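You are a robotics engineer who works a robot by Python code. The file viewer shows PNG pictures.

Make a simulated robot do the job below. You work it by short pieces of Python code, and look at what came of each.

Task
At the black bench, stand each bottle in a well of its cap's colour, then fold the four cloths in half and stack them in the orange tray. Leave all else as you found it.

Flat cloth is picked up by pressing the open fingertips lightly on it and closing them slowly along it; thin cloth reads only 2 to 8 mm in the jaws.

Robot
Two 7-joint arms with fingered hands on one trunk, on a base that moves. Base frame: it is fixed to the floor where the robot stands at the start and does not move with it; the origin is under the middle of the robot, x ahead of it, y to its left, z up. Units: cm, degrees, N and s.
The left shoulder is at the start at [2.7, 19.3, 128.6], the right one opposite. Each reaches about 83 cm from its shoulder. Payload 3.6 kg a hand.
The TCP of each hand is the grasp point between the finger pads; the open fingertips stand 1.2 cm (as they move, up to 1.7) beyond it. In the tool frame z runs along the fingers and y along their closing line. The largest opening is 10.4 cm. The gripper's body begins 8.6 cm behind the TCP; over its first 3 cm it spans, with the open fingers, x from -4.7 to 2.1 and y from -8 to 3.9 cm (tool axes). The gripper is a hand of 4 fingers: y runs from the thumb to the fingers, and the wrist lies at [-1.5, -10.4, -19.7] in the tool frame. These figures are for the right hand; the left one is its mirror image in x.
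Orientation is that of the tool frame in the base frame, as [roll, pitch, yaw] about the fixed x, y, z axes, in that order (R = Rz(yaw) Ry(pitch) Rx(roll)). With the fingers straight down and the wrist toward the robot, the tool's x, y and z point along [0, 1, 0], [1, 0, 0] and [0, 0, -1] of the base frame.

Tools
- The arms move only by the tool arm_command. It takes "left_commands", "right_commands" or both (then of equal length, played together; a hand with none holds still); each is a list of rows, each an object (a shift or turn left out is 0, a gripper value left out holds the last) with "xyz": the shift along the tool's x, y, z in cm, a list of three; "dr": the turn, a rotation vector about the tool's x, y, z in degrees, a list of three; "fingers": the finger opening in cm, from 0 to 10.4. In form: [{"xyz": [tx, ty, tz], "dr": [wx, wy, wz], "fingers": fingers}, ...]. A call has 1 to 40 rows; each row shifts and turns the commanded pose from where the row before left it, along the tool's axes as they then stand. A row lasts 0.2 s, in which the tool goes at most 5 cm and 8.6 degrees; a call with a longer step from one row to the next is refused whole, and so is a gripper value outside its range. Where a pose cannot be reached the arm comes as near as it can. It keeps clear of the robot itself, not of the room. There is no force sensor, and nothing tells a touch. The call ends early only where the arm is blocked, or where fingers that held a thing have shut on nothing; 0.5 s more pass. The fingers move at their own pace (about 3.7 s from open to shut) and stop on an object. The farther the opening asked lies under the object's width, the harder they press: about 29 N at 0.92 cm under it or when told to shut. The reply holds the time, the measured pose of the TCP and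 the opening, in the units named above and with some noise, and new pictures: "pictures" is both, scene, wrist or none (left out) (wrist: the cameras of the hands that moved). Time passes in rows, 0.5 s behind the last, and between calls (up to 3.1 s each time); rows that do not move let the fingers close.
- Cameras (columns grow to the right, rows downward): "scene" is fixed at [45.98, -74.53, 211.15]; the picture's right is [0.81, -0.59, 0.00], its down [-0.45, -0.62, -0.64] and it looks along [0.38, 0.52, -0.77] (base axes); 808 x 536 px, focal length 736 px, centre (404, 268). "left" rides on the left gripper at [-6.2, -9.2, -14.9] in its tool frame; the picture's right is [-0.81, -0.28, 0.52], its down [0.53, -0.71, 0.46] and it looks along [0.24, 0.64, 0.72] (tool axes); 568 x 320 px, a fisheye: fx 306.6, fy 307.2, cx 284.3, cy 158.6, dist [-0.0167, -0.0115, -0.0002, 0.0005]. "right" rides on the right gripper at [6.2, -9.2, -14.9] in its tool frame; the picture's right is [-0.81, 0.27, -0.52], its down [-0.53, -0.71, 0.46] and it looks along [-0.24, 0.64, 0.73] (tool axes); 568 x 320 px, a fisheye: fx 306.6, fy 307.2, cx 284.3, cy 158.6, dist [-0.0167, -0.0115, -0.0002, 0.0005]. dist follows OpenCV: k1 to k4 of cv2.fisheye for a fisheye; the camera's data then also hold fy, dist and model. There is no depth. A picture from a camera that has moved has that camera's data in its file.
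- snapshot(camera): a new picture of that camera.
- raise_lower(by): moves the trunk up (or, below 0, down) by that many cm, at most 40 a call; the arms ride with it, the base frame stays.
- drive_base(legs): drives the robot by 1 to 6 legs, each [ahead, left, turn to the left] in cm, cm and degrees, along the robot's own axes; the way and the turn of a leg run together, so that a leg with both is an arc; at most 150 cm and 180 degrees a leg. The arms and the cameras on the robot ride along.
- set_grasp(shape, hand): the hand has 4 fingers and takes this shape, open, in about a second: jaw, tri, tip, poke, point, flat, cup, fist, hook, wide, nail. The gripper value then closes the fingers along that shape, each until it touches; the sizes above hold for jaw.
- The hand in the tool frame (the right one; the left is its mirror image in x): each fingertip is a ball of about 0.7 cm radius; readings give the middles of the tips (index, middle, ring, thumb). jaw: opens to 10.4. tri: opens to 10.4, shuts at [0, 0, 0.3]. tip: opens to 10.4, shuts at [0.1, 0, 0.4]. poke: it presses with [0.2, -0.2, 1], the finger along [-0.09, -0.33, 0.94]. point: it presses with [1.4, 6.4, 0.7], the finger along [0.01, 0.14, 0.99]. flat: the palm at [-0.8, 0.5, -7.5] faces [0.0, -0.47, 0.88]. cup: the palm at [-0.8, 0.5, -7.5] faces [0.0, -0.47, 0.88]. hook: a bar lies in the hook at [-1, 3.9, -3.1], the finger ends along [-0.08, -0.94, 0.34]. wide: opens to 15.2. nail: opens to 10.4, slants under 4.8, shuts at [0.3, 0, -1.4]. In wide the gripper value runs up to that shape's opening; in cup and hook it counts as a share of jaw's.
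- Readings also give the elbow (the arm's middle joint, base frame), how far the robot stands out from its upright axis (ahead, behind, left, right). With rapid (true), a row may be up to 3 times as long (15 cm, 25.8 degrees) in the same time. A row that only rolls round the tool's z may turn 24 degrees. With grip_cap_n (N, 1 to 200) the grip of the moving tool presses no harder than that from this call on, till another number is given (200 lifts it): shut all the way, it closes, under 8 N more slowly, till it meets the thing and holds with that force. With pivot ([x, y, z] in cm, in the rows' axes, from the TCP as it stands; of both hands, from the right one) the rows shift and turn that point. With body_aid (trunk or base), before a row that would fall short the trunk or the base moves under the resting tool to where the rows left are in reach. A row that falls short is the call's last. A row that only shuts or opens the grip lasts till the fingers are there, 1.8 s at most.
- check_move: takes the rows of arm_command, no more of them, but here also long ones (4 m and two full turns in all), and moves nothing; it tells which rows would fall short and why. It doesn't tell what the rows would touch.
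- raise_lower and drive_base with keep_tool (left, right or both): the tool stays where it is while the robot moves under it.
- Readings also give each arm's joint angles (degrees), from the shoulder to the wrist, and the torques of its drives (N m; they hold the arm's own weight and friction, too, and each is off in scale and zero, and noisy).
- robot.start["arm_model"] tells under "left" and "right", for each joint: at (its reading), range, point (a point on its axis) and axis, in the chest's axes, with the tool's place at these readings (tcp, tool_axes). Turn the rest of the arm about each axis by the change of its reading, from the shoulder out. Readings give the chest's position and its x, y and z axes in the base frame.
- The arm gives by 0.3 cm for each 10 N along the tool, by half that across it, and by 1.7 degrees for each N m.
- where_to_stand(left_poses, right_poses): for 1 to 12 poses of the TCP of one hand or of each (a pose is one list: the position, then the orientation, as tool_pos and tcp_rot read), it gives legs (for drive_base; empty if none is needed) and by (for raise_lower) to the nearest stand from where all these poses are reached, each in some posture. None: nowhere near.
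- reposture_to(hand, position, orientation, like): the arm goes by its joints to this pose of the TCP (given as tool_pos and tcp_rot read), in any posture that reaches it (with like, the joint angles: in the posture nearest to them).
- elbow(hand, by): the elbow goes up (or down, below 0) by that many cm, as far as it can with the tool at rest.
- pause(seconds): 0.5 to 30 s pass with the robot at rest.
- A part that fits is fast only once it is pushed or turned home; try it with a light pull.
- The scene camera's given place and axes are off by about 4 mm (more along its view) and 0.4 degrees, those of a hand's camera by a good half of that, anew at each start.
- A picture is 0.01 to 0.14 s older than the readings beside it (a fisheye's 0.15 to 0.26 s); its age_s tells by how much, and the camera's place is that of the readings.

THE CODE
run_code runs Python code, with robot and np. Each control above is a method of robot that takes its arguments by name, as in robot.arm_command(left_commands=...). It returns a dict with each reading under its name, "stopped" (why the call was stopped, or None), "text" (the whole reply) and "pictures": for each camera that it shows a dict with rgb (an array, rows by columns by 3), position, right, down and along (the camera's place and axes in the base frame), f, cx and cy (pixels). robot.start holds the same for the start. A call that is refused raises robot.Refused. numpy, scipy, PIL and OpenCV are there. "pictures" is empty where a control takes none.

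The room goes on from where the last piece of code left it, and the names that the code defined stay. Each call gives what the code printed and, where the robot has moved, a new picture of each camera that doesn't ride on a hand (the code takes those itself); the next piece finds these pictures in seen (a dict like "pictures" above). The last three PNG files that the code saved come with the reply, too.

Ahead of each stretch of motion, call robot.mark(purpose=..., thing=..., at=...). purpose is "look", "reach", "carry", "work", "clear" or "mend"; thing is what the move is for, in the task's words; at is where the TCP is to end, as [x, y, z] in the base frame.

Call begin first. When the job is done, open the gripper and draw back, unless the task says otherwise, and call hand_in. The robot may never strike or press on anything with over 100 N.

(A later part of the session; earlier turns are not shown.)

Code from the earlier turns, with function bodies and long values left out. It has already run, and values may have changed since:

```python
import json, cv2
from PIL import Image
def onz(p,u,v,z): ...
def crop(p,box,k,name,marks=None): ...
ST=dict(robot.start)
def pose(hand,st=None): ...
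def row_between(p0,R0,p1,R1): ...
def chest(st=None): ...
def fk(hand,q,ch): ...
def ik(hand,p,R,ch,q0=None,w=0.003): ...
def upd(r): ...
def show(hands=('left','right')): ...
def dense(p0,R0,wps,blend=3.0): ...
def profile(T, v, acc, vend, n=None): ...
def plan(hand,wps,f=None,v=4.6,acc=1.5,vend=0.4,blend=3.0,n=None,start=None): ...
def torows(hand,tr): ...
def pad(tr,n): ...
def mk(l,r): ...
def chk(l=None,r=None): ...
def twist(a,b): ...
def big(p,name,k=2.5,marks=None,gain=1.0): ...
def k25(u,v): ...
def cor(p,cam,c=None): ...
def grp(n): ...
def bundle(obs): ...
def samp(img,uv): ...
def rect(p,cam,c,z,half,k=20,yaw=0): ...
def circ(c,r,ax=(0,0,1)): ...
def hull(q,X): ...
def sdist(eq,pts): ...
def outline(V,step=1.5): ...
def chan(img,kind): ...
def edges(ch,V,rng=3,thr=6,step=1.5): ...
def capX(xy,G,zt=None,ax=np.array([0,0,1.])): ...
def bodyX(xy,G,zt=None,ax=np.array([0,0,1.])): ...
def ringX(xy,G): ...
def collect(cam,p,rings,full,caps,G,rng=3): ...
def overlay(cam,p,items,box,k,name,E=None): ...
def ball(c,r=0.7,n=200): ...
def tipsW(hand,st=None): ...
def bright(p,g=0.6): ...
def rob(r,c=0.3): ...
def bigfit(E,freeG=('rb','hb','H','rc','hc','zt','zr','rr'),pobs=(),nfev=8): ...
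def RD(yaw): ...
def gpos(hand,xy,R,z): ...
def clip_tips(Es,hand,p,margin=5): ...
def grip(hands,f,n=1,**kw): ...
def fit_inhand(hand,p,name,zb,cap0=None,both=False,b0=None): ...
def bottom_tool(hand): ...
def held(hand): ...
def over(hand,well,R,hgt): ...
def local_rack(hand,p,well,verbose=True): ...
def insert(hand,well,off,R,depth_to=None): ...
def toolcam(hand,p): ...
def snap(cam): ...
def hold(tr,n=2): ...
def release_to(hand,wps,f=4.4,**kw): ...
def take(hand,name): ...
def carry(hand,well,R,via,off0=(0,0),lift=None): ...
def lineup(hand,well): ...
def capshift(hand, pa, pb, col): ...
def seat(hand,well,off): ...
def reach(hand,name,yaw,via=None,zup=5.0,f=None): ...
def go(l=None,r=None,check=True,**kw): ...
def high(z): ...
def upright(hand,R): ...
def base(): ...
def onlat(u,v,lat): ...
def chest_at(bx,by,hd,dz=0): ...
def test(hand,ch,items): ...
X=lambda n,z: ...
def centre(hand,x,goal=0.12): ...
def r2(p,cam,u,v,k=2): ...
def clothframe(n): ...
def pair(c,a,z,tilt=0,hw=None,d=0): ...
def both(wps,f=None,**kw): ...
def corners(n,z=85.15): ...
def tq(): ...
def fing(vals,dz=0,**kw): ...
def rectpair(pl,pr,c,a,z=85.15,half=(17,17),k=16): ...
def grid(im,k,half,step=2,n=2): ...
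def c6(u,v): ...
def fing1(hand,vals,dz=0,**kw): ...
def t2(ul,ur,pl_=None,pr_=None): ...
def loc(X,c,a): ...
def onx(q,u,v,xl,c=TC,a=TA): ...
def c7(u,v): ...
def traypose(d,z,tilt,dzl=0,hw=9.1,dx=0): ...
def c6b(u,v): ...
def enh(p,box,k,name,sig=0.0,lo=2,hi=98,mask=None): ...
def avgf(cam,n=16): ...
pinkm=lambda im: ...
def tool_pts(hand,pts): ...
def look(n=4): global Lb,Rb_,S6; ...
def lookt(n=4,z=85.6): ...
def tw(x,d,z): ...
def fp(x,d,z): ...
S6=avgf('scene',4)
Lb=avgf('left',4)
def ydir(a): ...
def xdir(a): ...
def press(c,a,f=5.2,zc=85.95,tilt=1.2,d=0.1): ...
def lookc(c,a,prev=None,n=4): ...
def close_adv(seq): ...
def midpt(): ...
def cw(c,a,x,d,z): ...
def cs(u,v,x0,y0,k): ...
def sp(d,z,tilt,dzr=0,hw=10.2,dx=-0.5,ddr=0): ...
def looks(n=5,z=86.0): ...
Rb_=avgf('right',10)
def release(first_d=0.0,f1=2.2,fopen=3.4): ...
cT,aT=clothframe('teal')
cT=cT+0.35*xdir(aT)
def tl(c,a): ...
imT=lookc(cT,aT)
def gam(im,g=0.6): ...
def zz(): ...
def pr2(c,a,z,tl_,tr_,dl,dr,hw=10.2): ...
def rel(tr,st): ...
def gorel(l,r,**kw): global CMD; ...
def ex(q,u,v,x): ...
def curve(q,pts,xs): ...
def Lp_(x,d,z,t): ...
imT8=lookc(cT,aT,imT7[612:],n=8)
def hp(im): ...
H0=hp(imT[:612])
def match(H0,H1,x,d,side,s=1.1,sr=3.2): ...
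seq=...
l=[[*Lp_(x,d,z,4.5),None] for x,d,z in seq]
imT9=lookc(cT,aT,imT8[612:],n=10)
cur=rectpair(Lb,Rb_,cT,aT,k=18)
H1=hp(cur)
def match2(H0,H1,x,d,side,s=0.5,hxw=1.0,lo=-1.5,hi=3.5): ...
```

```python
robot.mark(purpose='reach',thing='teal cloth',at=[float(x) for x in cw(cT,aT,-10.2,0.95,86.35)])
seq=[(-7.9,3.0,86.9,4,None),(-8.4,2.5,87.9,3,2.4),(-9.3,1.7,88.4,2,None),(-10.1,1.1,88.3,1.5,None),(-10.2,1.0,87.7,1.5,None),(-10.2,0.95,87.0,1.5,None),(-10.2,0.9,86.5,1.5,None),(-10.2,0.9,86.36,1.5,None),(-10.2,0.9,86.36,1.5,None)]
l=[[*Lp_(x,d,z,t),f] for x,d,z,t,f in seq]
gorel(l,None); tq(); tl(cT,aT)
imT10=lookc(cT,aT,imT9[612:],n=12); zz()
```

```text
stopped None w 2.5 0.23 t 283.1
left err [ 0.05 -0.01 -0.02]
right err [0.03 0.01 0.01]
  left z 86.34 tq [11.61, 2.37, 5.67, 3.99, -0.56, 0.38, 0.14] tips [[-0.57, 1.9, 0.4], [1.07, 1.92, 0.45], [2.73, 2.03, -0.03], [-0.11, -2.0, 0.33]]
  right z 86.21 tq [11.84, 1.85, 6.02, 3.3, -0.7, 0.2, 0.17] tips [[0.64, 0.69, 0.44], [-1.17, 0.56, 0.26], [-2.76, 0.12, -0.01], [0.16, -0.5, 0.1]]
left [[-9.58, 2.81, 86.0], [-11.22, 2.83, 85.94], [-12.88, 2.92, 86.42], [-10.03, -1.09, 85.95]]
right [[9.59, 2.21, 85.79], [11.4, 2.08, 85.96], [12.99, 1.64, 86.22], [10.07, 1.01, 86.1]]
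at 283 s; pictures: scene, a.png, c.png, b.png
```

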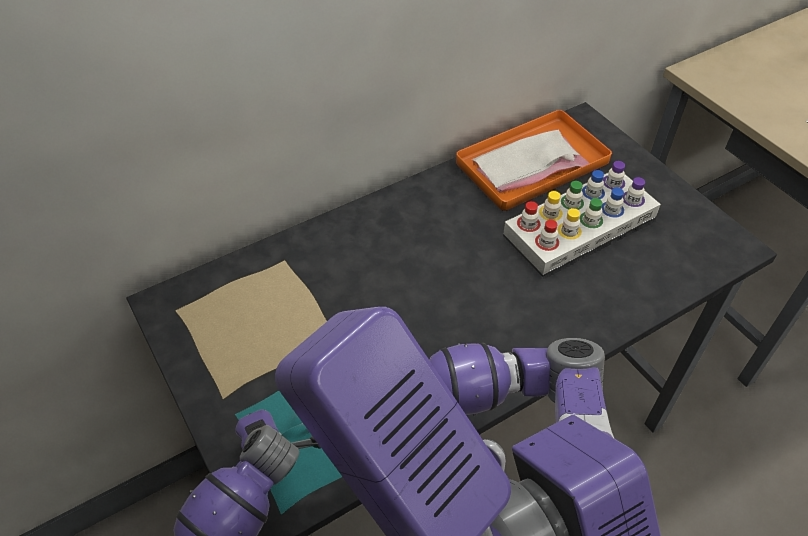

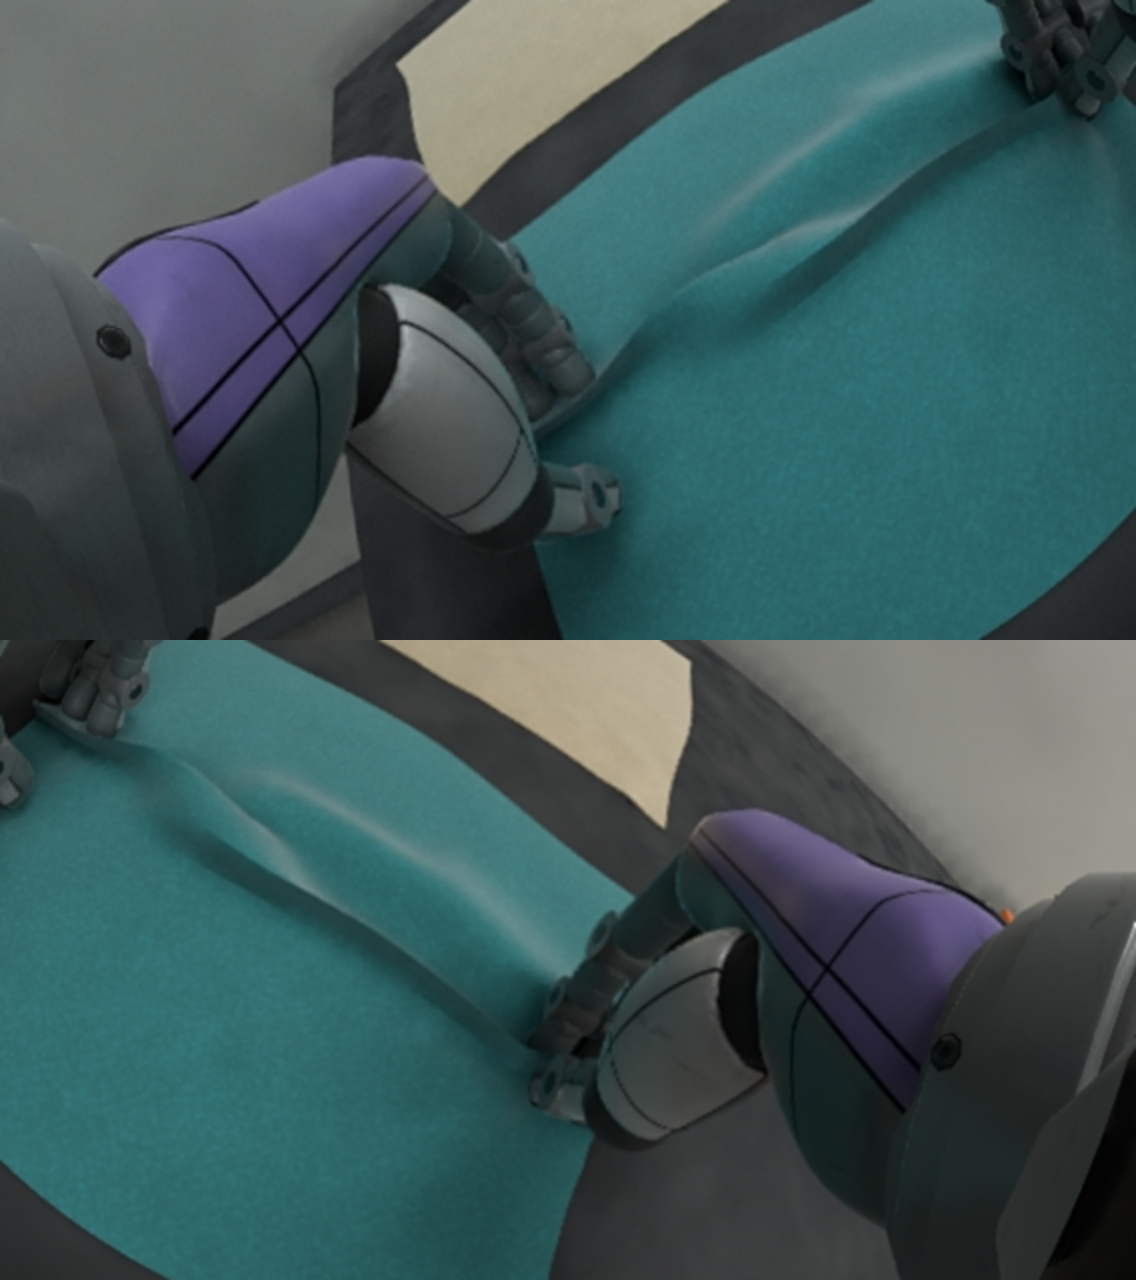

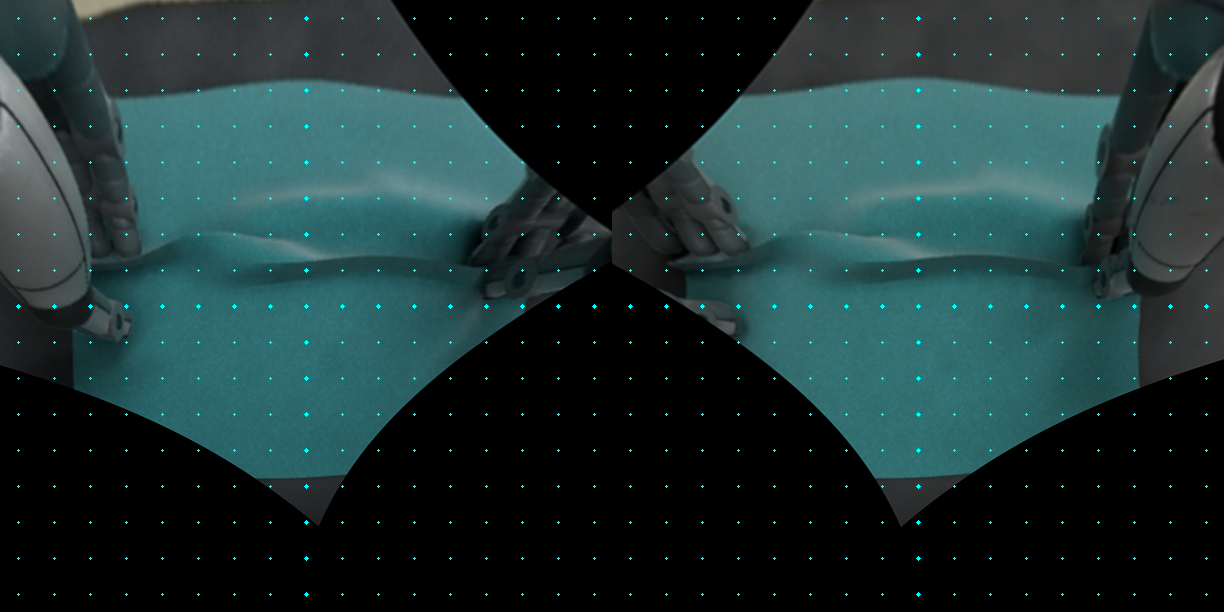

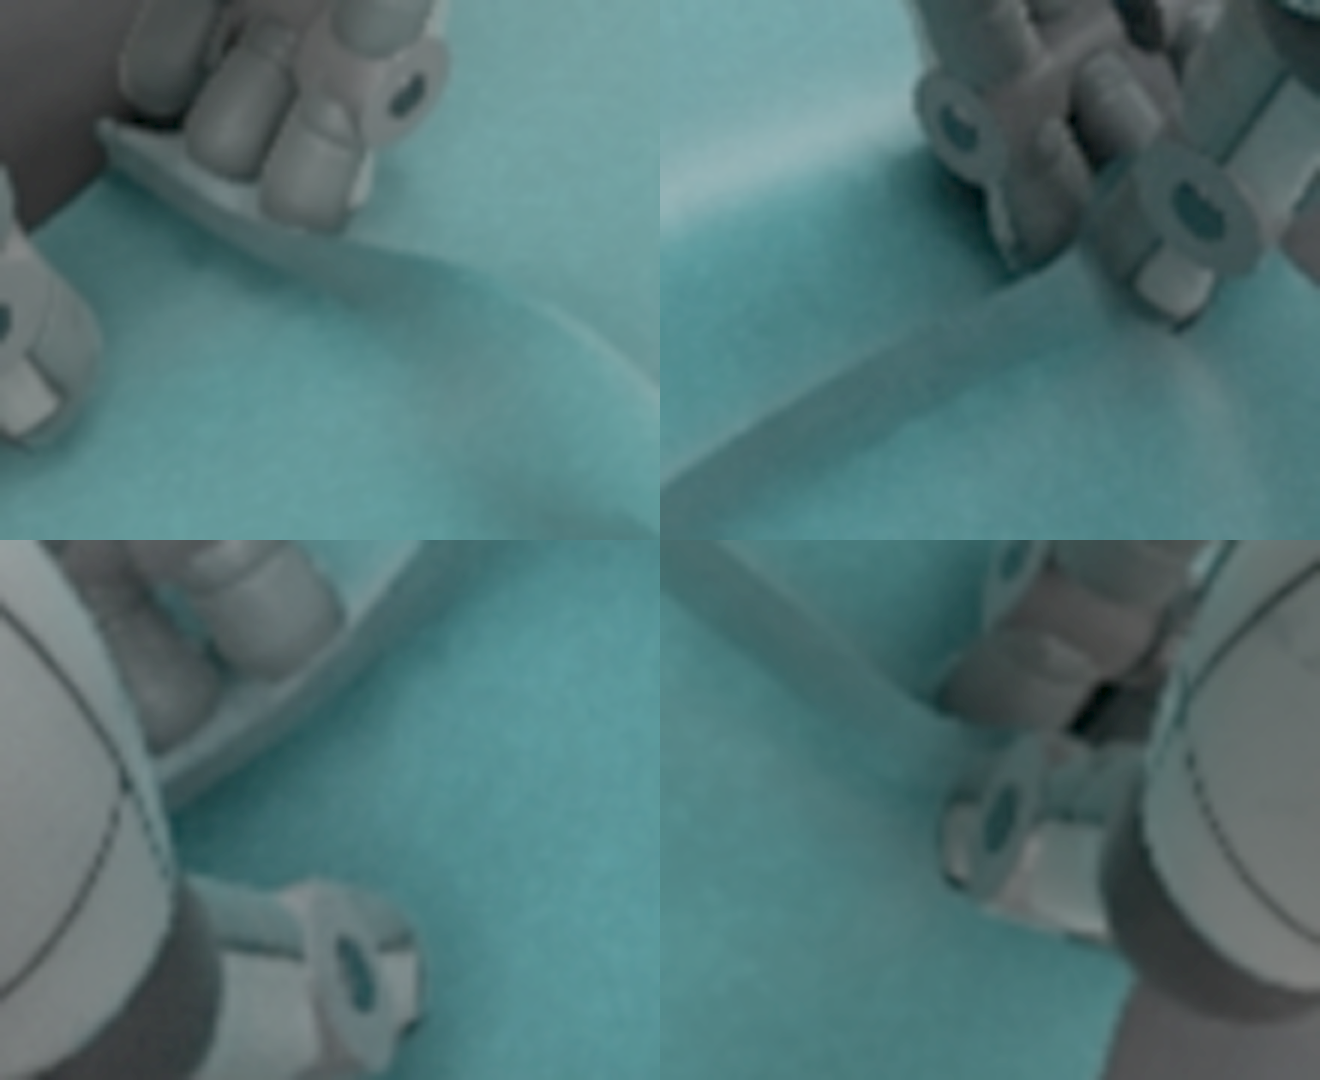

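```python
look(24); cur=rectpair(Lb,Rb_,cT,aT,k=18); H1=hp(cur)
for x in(-10.5,-8.3,-7,-4.5,-1,3,7):
    print('x',x)
    for d in(-3,-2,-1.5,-1,-0.5,0,0.5,1,3,3.5,4,4.5,5,6,7):
        lo,hi=(1.2,3.4) if d<2 else (-1.5,1.5)
        def m3(side):
            k=18; cx=int(round(306+x*k))+612*side; cy=int(round(306-d*k)); h=6; hx=16; Rx=14; U=int(hi*k); D=int(lo*k)
            T=H0[cy-h:cy+h+1,cx-hx:cx+hx+1]; I=np.clip(H1[cy-h-U:cy+h-D+1,cx-hx-Rx:cx+hx+Rx+1],-.04,.04)
            c=cv2.matchTemplate(I,T,cv2.TM_CCOEFF_NORMED); iy,ix=np.unravel_index(c.argmax(),c.shape); return (ix-Rx)/k,-(iy-U)/k,c.max()
        a=m3(0); b=m3(1)
        if max(a[2],b[2])>0.52: print('  d',d,np.round(a,2),np.round(b,2))
qL=cor(Lb,'left'); qR=cor(Rb_,'right')
for (u,v) in[(30,235),(70,205),(107,175),(103,150),(98,125),(125,125)]:
    print(np.round(onx(qR,(u+.5)/6-.5,10+(v+.5)/6-.5,-12.9,cT,aT),2))
Image.fromarray(gam(cv2.resize(np.hstack([cur[150:380,30:400],cur[150:380,642:1012]]),None,fx=2,fy=2,interpolation=cv2.INTER_CUBIC))).save('b.png')
```

```text
x -10.5
  d -3 [0.78 3.17 0.4 ] [-0.78  1.61  0.75]
  d -2 [0.61 1.17 0.51] [-0.56  2.89  0.6 ]
  d -1.5 [0.56 1.17 0.44] [-0.56  1.83  0.65]
  d -1 [-0.06  1.83  0.58] [-0.28  1.83  0.59]
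  d -0.5 [-0.56  1.17  0.44] [0.17 3.39 0.54]
  d 3 [-0.06  0.33  0.66] [-0.28  0.56  0.83]
  d 3.5 [0.11 0.11 0.7 ] [-0.06  0.22  0.8 ]
  d 4 [-0.06  0.22  0.73] [0.   0.22 0.84]
  d 4.5 [0.06 0.22 0.75] [-0.06  0.17  0.81]
  d 5 [0.   0.28 0.85] [-0.06  0.17  0.77]
  d 6 [0.   0.33 0.74] [-0.11  0.22  0.74]
  d 7 [0.06 0.28 0.86] [0.44 0.06 0.64]
x -8.3
  d -3 [0.   2.11 0.74] [0.   2.11 0.78]
  d -2 [0.   2.06 0.65] [-0.06  2.11  0.74]
  d -1.5 [0.   2.06 0.62] [-0.06  2.06  0.71]
  d -1 [0.   2.06 0.55] [0.   2.06 0.74]
  d 3 [ 0.39 -1.33  0.52] [-0.17  1.5   0.49]
  d 4 [0.17 1.22 0.39] [-0.28  0.56  0.59]
  d 5 [-0.11  0.89  0.54] [ 0.11 -0.72  0.47]
  d 6 [ 0.17 -0.83  0.82] [ 0.11 -0.78  0.84]
  d 7 [ 0.17 -0.89  0.75] [ 0.06 -0.83  0.83]
x -7
  d -3 [-0.06  2.11  0.81] [-0.06  2.17  0.87]
  d -2 [-0.11  2.11  0.83] [-0.11  2.17  0.85]
  d -1.5 [-0.11  2.11  0.77] [-0.11  2.11  0.83]
  d -1 [-0.06  2.06  0.74] [-0.11  2.11  0.8 ]
  d -0.5 [0.   2.   0.59] [-0.06  2.06  0.61]
  d 0 [0.06 2.   0.54] [-0.11  2.06  0.54]
  d 0.5 [0.06 2.06 0.38] [0.33 2.06 0.54]
  d 3 [ 0.5  -0.78  0.45] [ 0.72 -0.72  0.54]
  d 5 [ 0.06 -0.67  0.52] [ 0.67 -0.22  0.47]
  d 6 [ 0.06 -0.78  0.66] [ 0.11 -0.72  0.65]
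  d 7 [ 0.11 -0.83  0.62] [ 0.06 -0.72  0.73]
x -4.5
  d -3 [-0.06  2.17  0.81] [-0.06  2.22  0.92]
  d -2 [-0.11  2.17  0.7 ] [-0.11  2.22  0.84]
  d -1.5 [-0.11  2.22  0.79] [-0.17  2.22  0.69]
  d -0.5 [-0.11  2.06  0.62] [-0.39  2.06  0.45]
  d 0 [-0.06  2.06  0.71] [-0.56  2.06  0.55]
  d 0.5 [0.   2.06 0.61] [-0.72  2.06  0.66]
  d 1 [0.   2.28 0.56] [-0.78  2.28  0.54]
  d 7 [ 0.06 -0.61  0.69] [ 0.   -0.56  0.72]
x -1
  d -3 [-0.06  2.22  0.85] [-0.06  2.28  0.91]
  d -2 [-0.06  2.33  0.66] [-0.11  2.33  0.77]
  d 0.5 [0.06 2.72 0.68] [-0.67  2.89  0.38]
  d 4 [0.   0.17 0.54] [-0.28  0.22  0.62]
  d 4.5 [0.   0.22 0.77] [-0.33  0.28  0.75]
  d 5 [0.06 0.39 0.68] [-0.39  0.39  0.82]
x 3
  d -3 [0.   2.33 0.75] [-0.06  2.39  0.88]
  d -2 [-0.06  2.39  0.7 ] [-0.11  2.44  0.75]
  d -1.5 [-0.06  2.5   0.68] [-0.11  2.56  0.82]
  d -1 [0.72 1.61 0.4 ] [-0.17  2.56  0.71]
  d -0.5 [0.33 2.89 0.35] [-0.17  2.56  0.54]
  d 3.5 [-0.06  0.06  0.72] [-0.11  0.11  0.88]
  d 4 [0.06 0.17 0.75] [-0.11  0.22  0.86]
  d 4.5 [0.17 0.33 0.76] [-0.17  0.39  0.79]
  d 5 [0.22 0.44 0.75] [-0.17  0.44  0.82]
x 7
  d -3 [0.28 2.83 0.39] [0.   2.83 0.8 ]
  d -2 [0.06 2.78 0.63] [-0.11  2.83  0.78]
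  d -1.5 [0.06 1.56 0.5 ] [-0.11  2.72  0.57]
  d 3.5 [0.06 0.   0.45] [-0.06  0.06  0.83]
  d 4 [0.22 0.22 0.43] [-0.06  0.22  0.63]
  d 4.5 [0.39 0.28 0.53] [0.06 0.33 0.79]
  d 5 [-0.5  -0.11  0.56] [0.06 0.33 0.75]
  d 6 [-0.67 -1.    0.4 ] [0.   0.22 0.52]
  d 7 [0.28 0.61 0.41] [-0.06 -0.28  0.59]
[-12.9    0.47  85.12]
[-12.9    1.17  85.1 ]
[-12.9    1.82  85.12]
[-12.9    1.78  85.56]
[-12.9    1.72  86.01]
[-12.9    2.17  85.7 ]
at 283 s; pictures: a.png, b.png
```

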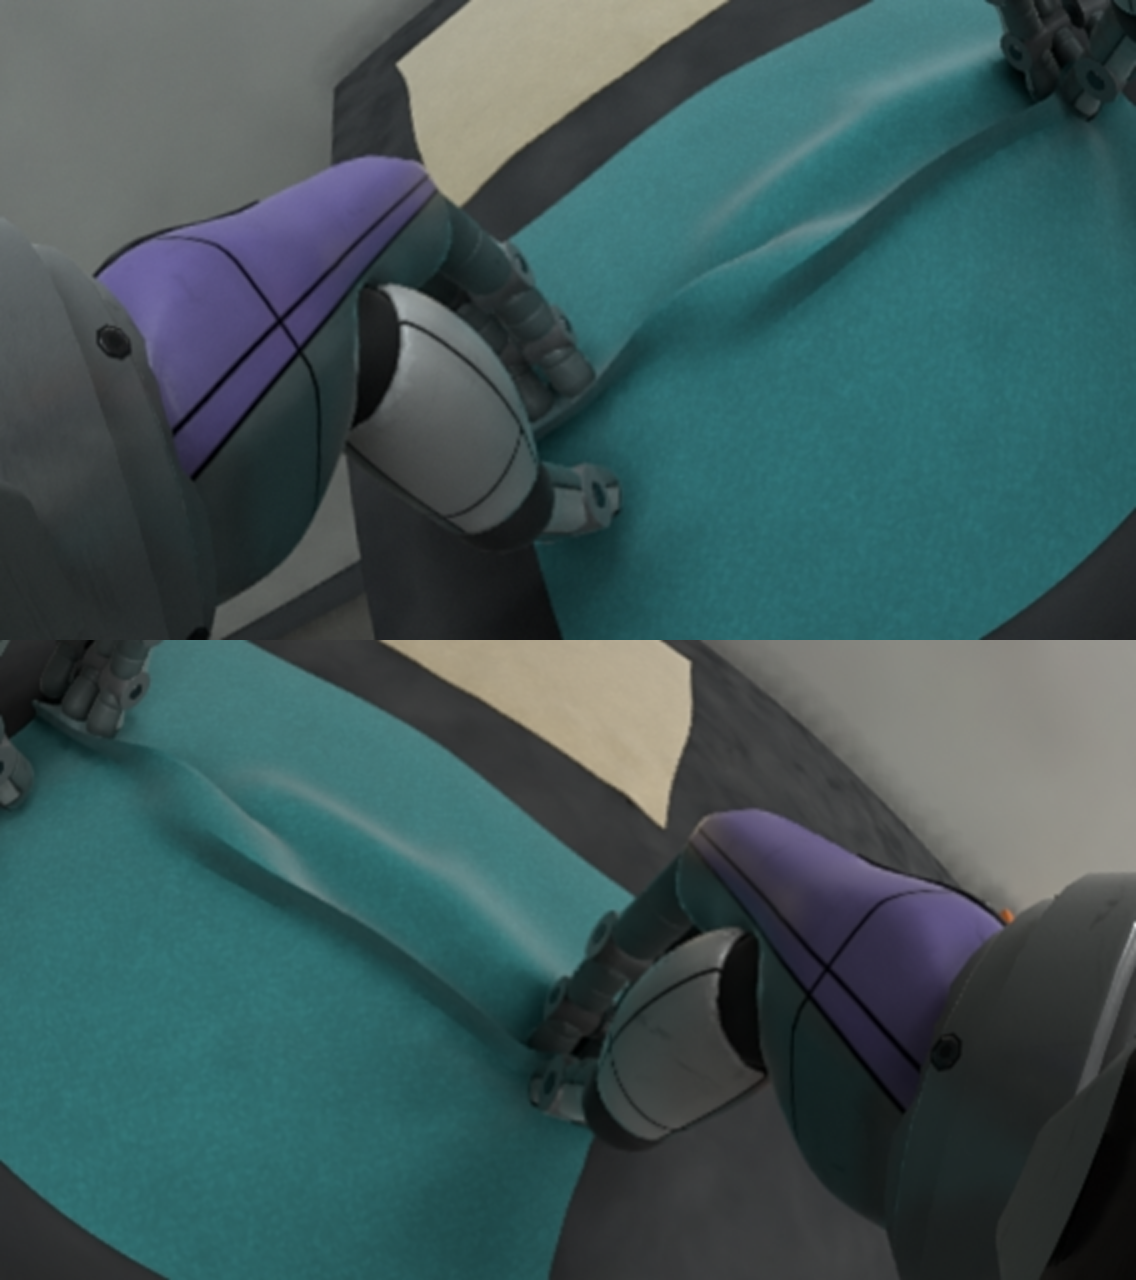

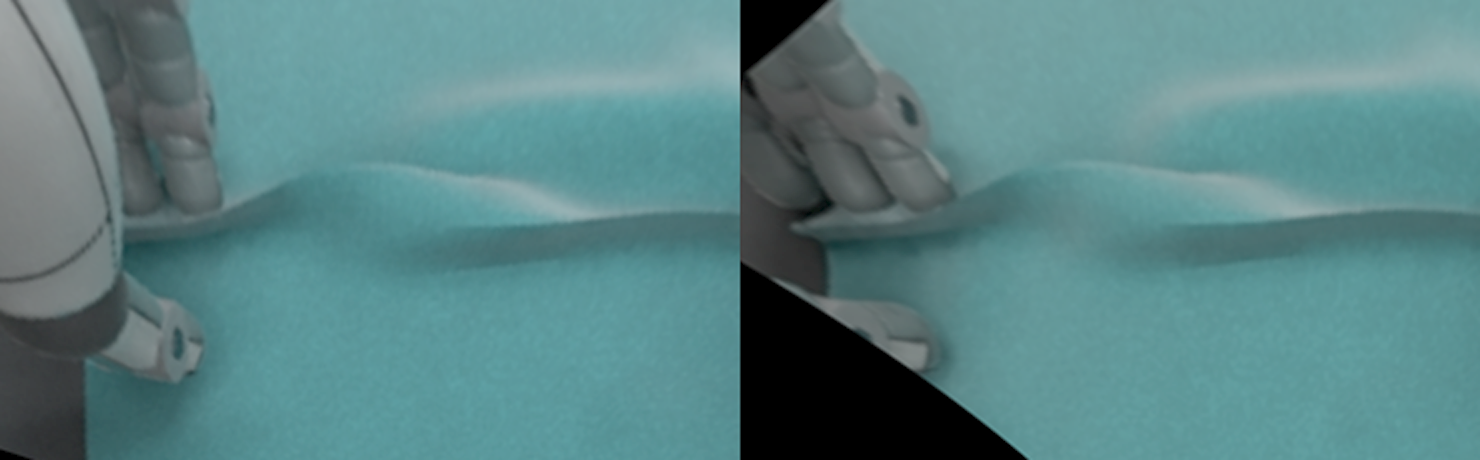

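```python
robot.mark(purpose='work',thing='teal cloth',at=[float(x) for x in cw(cT,aT,-10.2,1.6,86.2)])
seq=[(0.85,86.22,4.5,None),(0.85,86.17,5,None),(1.0,86.15,5,2.05),(1.17,86.15,5.2,1.7),(1.35,86.13,5.5,1.35),(1.35,86.13,5.5,None),(1.35,86.13,5.5,None)]
l=[[*Lp_(-10.2,d,z,t),f] for d,z,t,f in seq]
gorel(l,None); tq(); tl(cT,aT)
imT11=lookc(cT,aT,imT10[612:],n=12); zz()
```

```text
stopped None w 1.21 0.23 t 285.1
left err [ 0.1  -0.04  0.09]
right err [ 0.03 -0.    0.  ]
  left z 86.22 tq [11.21, 3.76, 5.27, 3.41, -0.69, 0.16, 0.06] tips [[-0.59, 0.99, 0.25], [1.12, 1.27, 0.31], [2.82, 0.89, -0.01], [-0.26, -0.63, 0.02]]
  right z 86.2 tq [11.51, 1.93, 5.77, 3.33, -0.54, 0.11, 0.17] tips [[0.64, 0.69, 0.44], [-1.17, 0.56, 0.26], [-2.76, 0.12, -0.01], [0.16, -0.5, 0.1]]
left [[-9.5, 2.34, 86.07], [-11.21, 2.62, 86.03], [-12.91, 2.22, 86.32], [-9.83, 0.7, 86.14]]
right [[9.59, 2.2, 85.78], [11.4, 2.07, 85.95], [12.99, 1.63, 86.21], [10.07, 1.0, 86.09]]
at 285 s; pictures: scene, a.png, c.png, b.png
```

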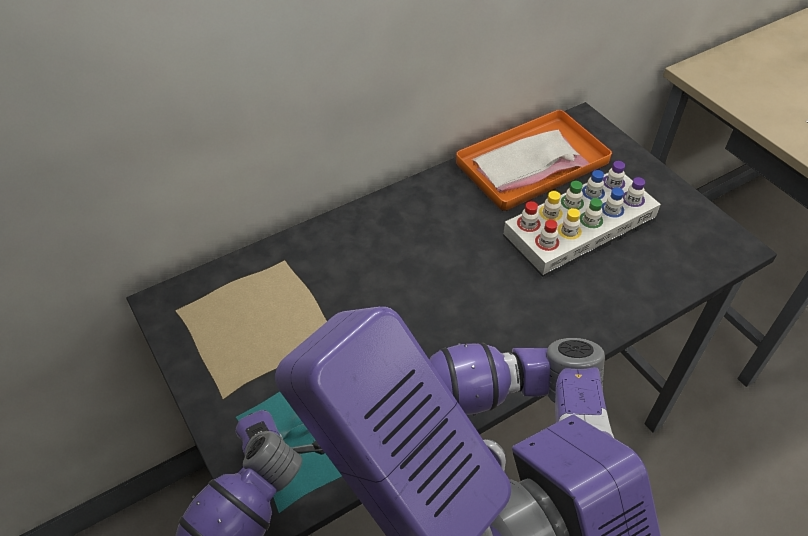

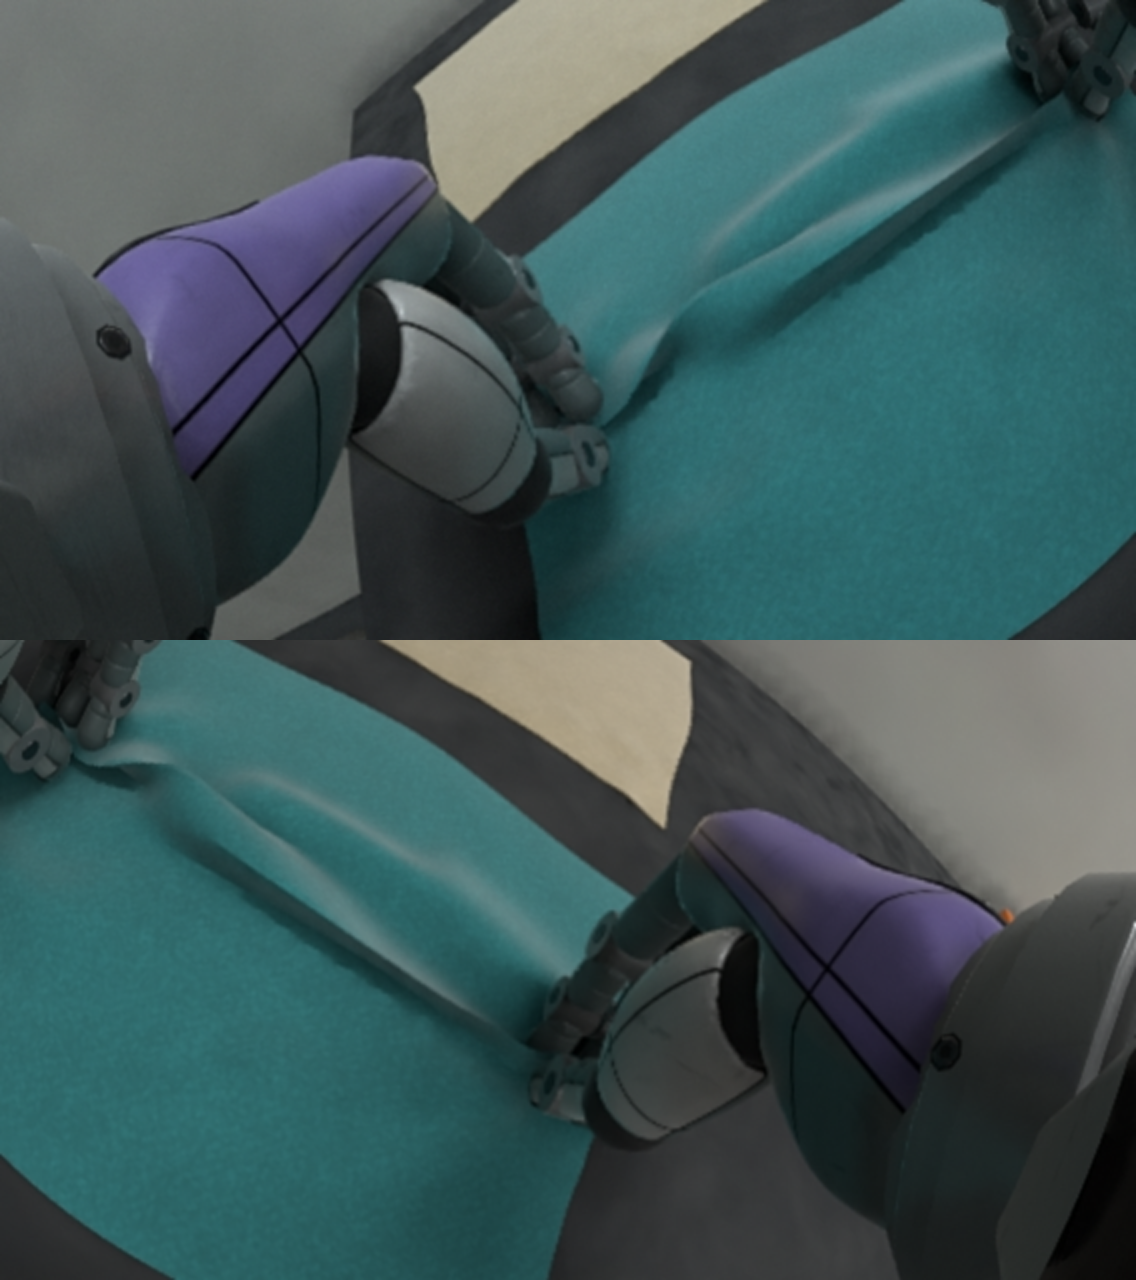

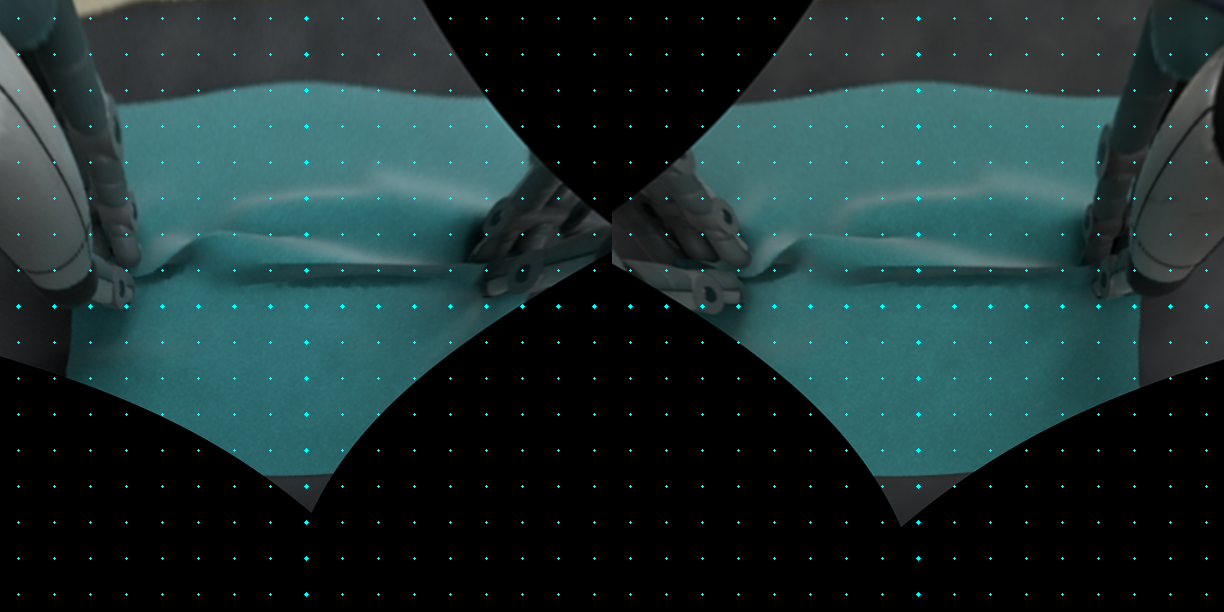

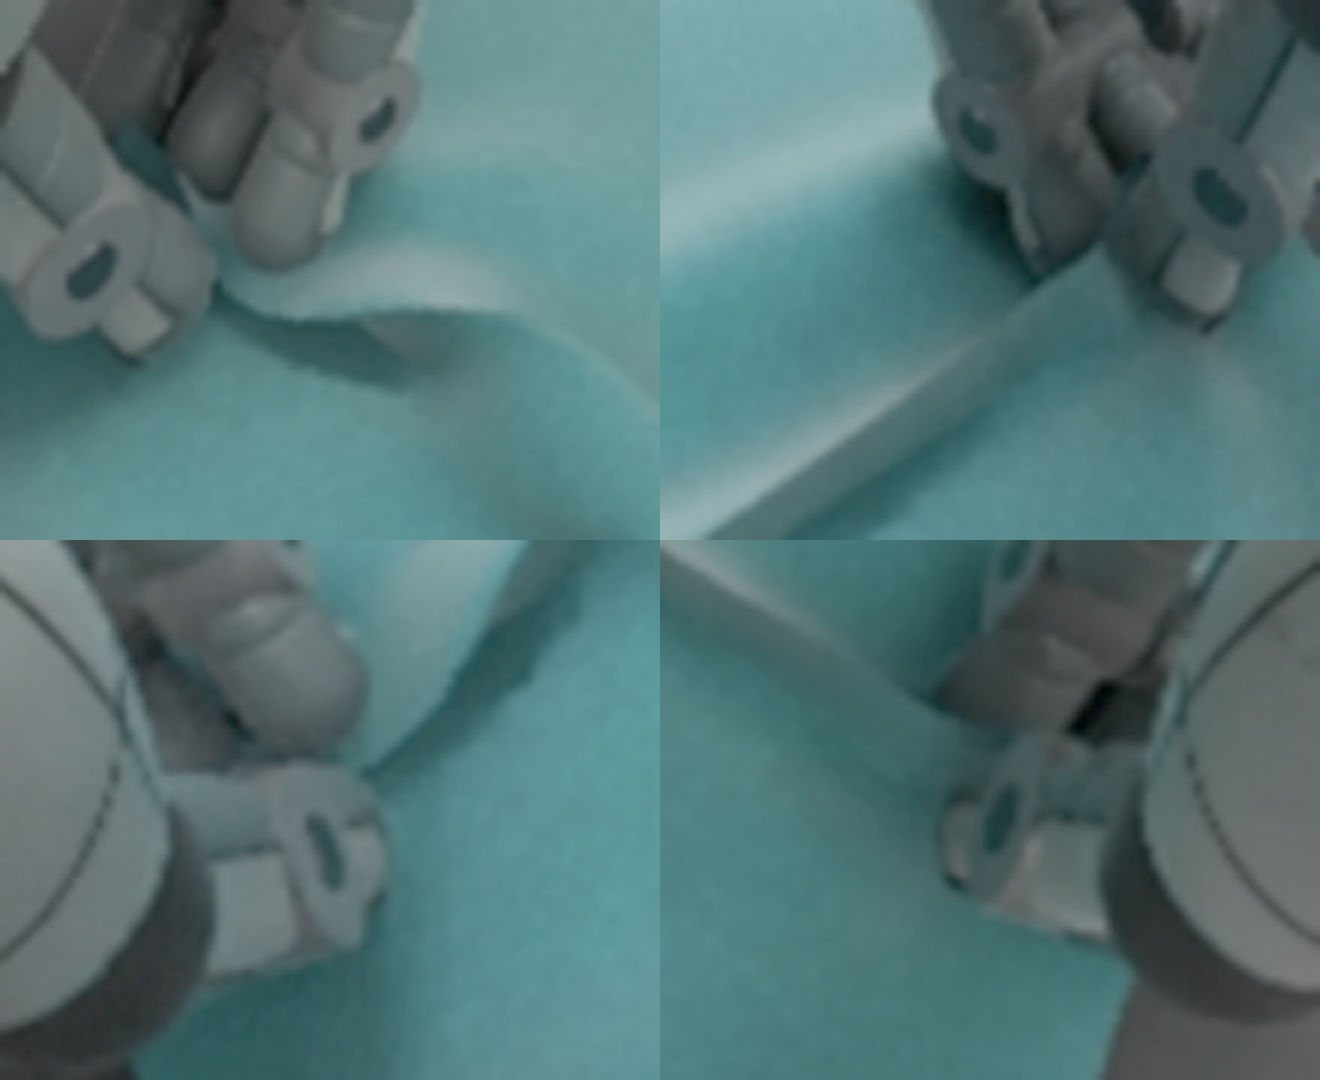

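```python
seq=[(1.4,86.13,5,0.0),(1.4,86.13,4.5,None),(1.4,86.13,4,None),(1.4,86.13,4,None)]
l=[[*Lp_(-10.2,d,z,t),f] for d,z,t,f in seq]
gorel(l,None); tq()
robot.mark(purpose='carry',thing='teal cloth',at=[float(x) for x in cw(cT,aT,0,1.4,91)])
l=[];r=[]
for z,t in[(86.5,3.5),(87.1,3),(87.9,2.5),(88.9,2),(90,1.5),(91,1.2),(91,1.2),(91,1.2)]:
    a,b=pr2(cT,aT,z,t,1.2,1.4,1.5); l.append([*a,None]); r.append([*b,None])
gorel(l,r); tq()
imT12=lookc(cT,aT,None,n=8); zz()
```

```text
stopped None w 0.78 0.23 t 286.4
left err [ 0.05 -0.06  0.1 ]
right err [ 0.03 -0.    0.01]
  left z 86.23 tq [11.03, 3.66, 4.85, 2.61, -0.44, -0.25, -0.03] tips [[-0.47, 0.86, 0.3], [1.08, 0.93, 0.28], [2.82, 0.58, 0.03], [-0.12, -0.37, 0.0]]
  right z 86.21 tq [11.53, 2.24, 5.59, 3.41, -0.59, 0.06, 0.2] tips [[0.64, 0.69, 0.44], [-1.17, 0.56, 0.26], [-2.76, 0.12, -0.01], [0.16, -0.5, 0.1]]
stopped None w 0.44 0.22 t 288.2
left err [ 0.01 -0.01  0.01]
right err [ 0.07  0.04 -0.1 ]
  left z 91.01 tq [12.24, 2.38, 5.73, 3.25, -0.52, 0.27, 0.08] tips [[-0.55, 0.67, 0.29], [1.06, 0.77, 0.34], [2.84, 0.51, -0.02], [-0.11, 0.04, 0.01]]
  right z 90.9 tq [12.63, 1.3, 6.3, 3.06, -0.75, 0.18, 0.18] tips [[0.64, 0.69, 0.44], [-1.17, 0.56, 0.26], [-2.76, 0.12, -0.01], [0.16, -0.5, 0.1]]
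at 292 s; pictures: scene, a.png, c.png, b.png
```

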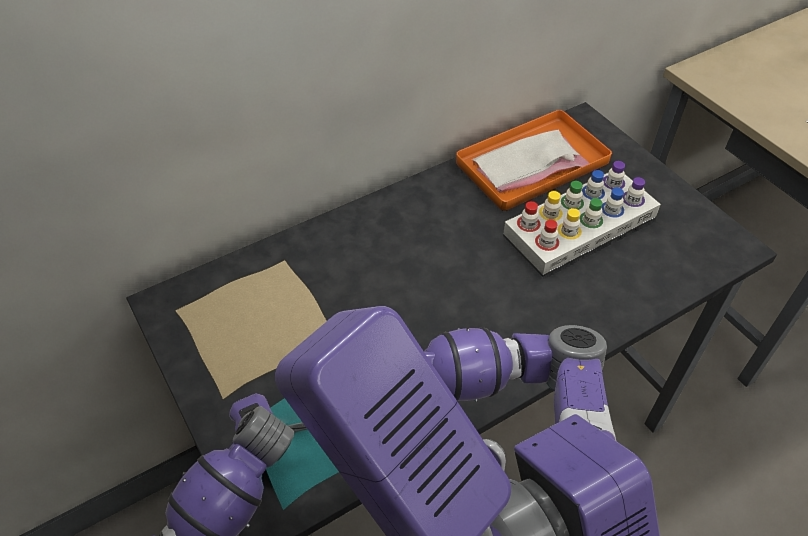

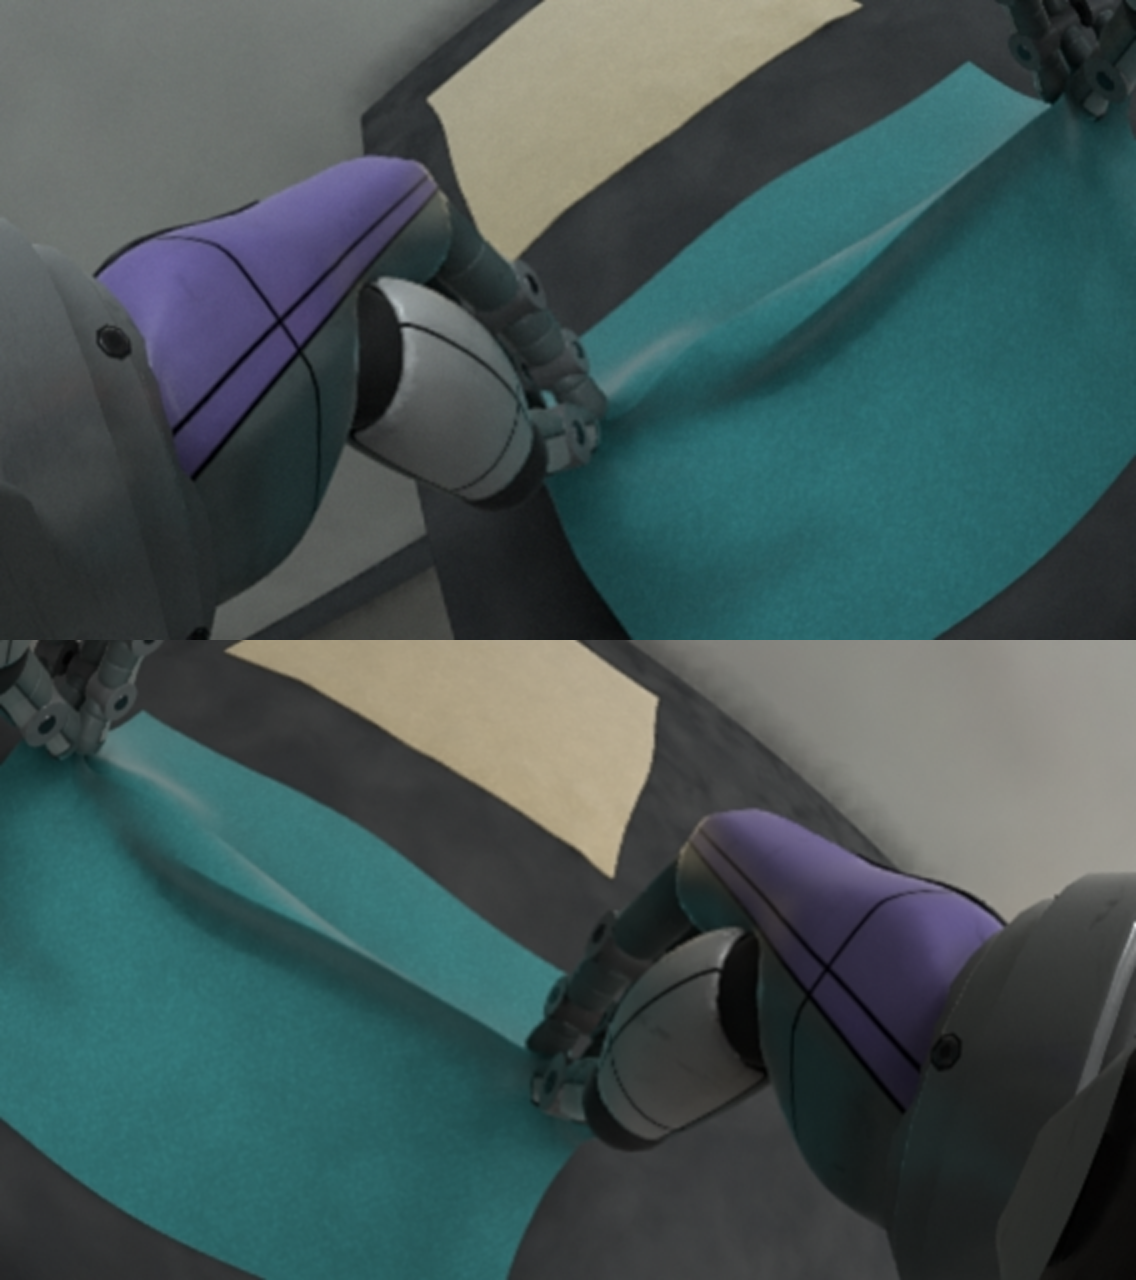

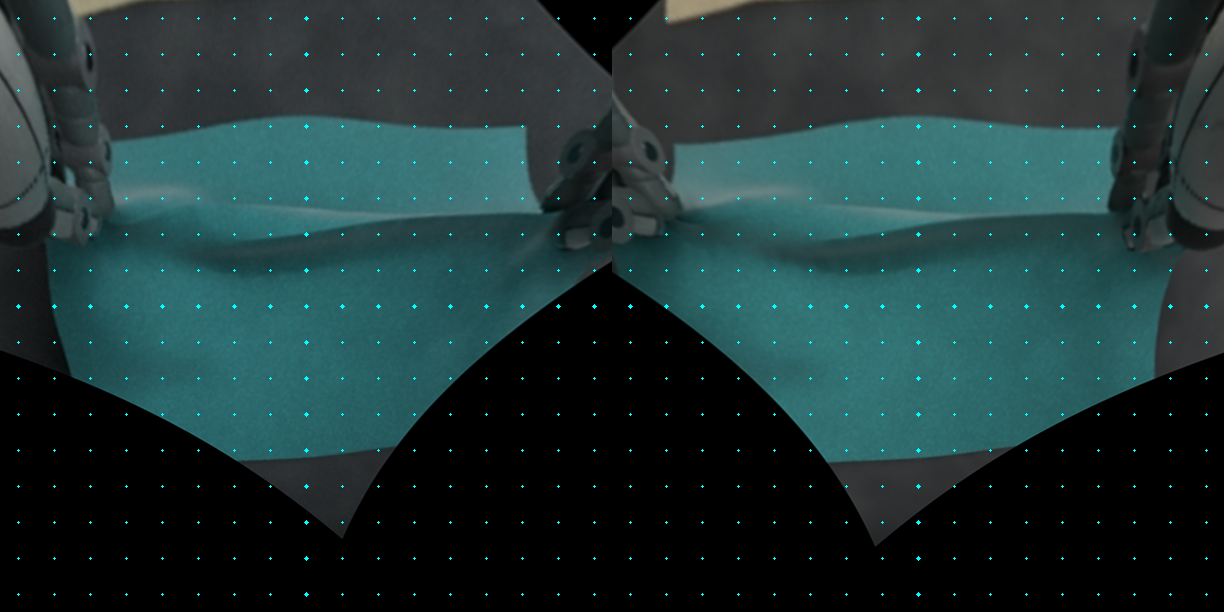

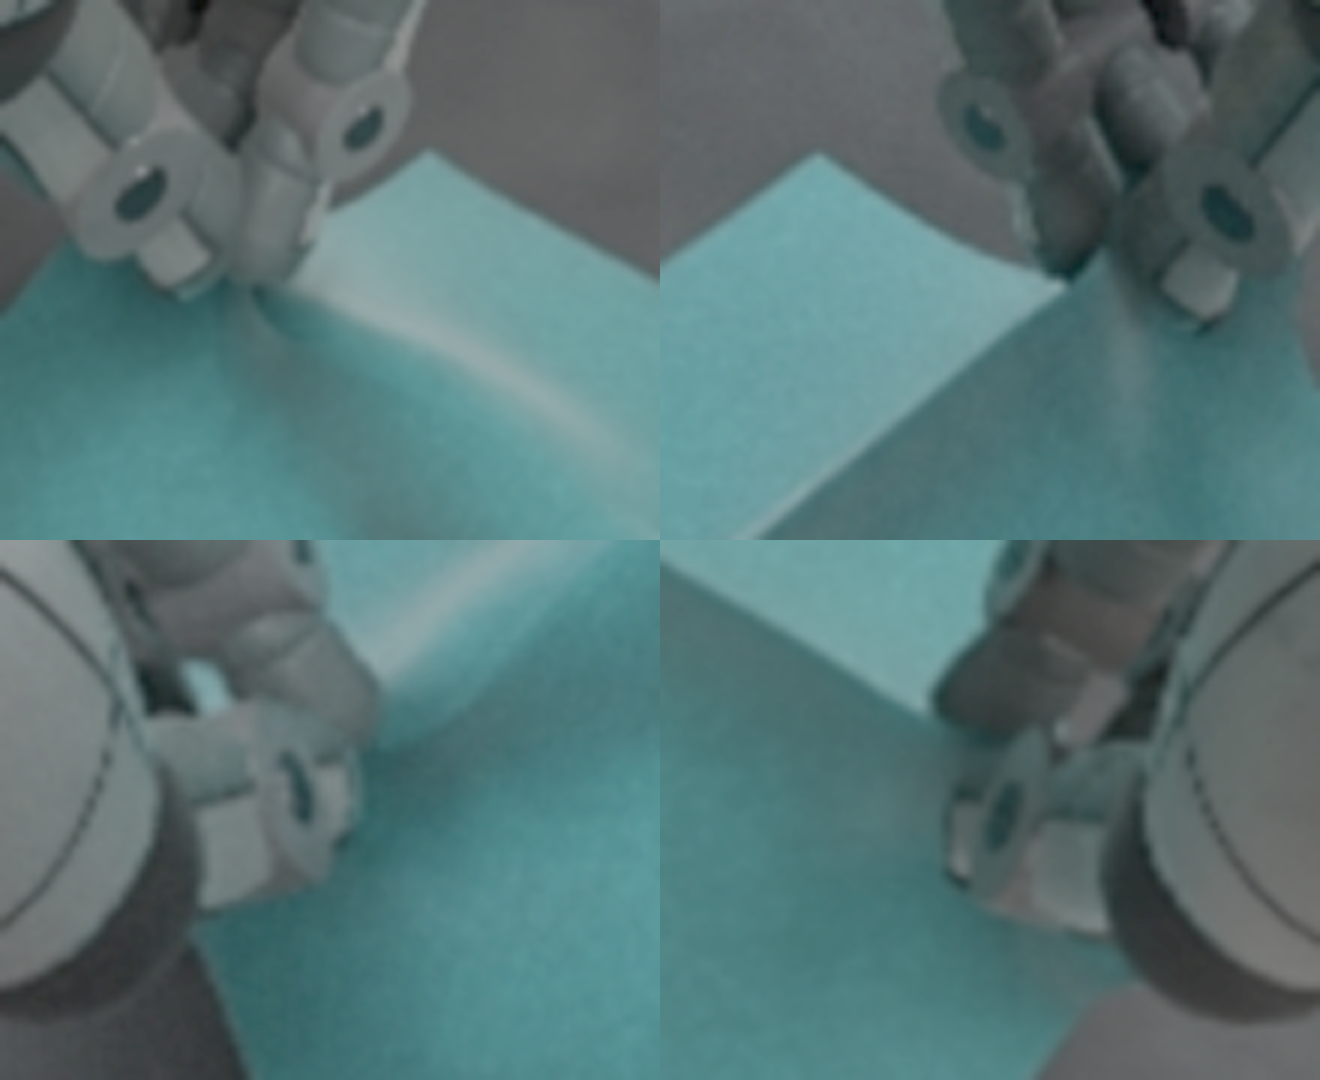

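```python
qS=cor(S6,'scene'); print('near-left corner',np.round(loc(onz(qS,283.5,507.5,85.15),cT,aT),2))
bo,bR=base(); hd=ST['robot x, y, heading'][2]
F=pair((bo+bR@np.array([60,0,0]))[:2],hd-90,104.5)
robot.mark(purpose='carry',thing='teal cloth',at=[float(x) for x in (F[0][0]+F[1][0])/2])
l,r=both([pair(cT,aT,102.5,0.5,d=1.5),F],v=2.2,acc=0.6,vend=0.3,blend=3)
go(hold(l,3),hold(r,3)); show()
look(6); crop(bright(S6,0.8),(160,260,420,520),4,'b.png')
```

```text
near-left corner [-12.19  -9.88  85.15]
check: ['every row is in reach']
left rows 17 err [0.03 0.02 0.04] 0.37 w 0.4
right rows 17 err [-0.    0.02  0.02] 0.1 w 0.22
left [65.33, 0.07, 104.54] [179.8, 0.1, 172.8] w 0.4 q [92.5, 27.6, -48.7, 98.4, 39.9, -98.0, 47.5] el [40.7, -23.1, 110.2]
right [85.52, -2.59, 104.52] [180.0, -0.1, 172.5] w 0.22 q [103.2, 32.9, -64.5, 97.8, 50.0, -89.6, 55.5] el [105.89, -31.7, 115.0]
t 296.1 base [67.58, -60.77, 82.5] chest [68.35, -55.95, 120.55] [0.1196, 0.8934, -0.433] [-42.9, 10.7] [65.0, 26.0, 39.0, 41.0]
at 299 s; pictures: scene, a.png, b.png
```

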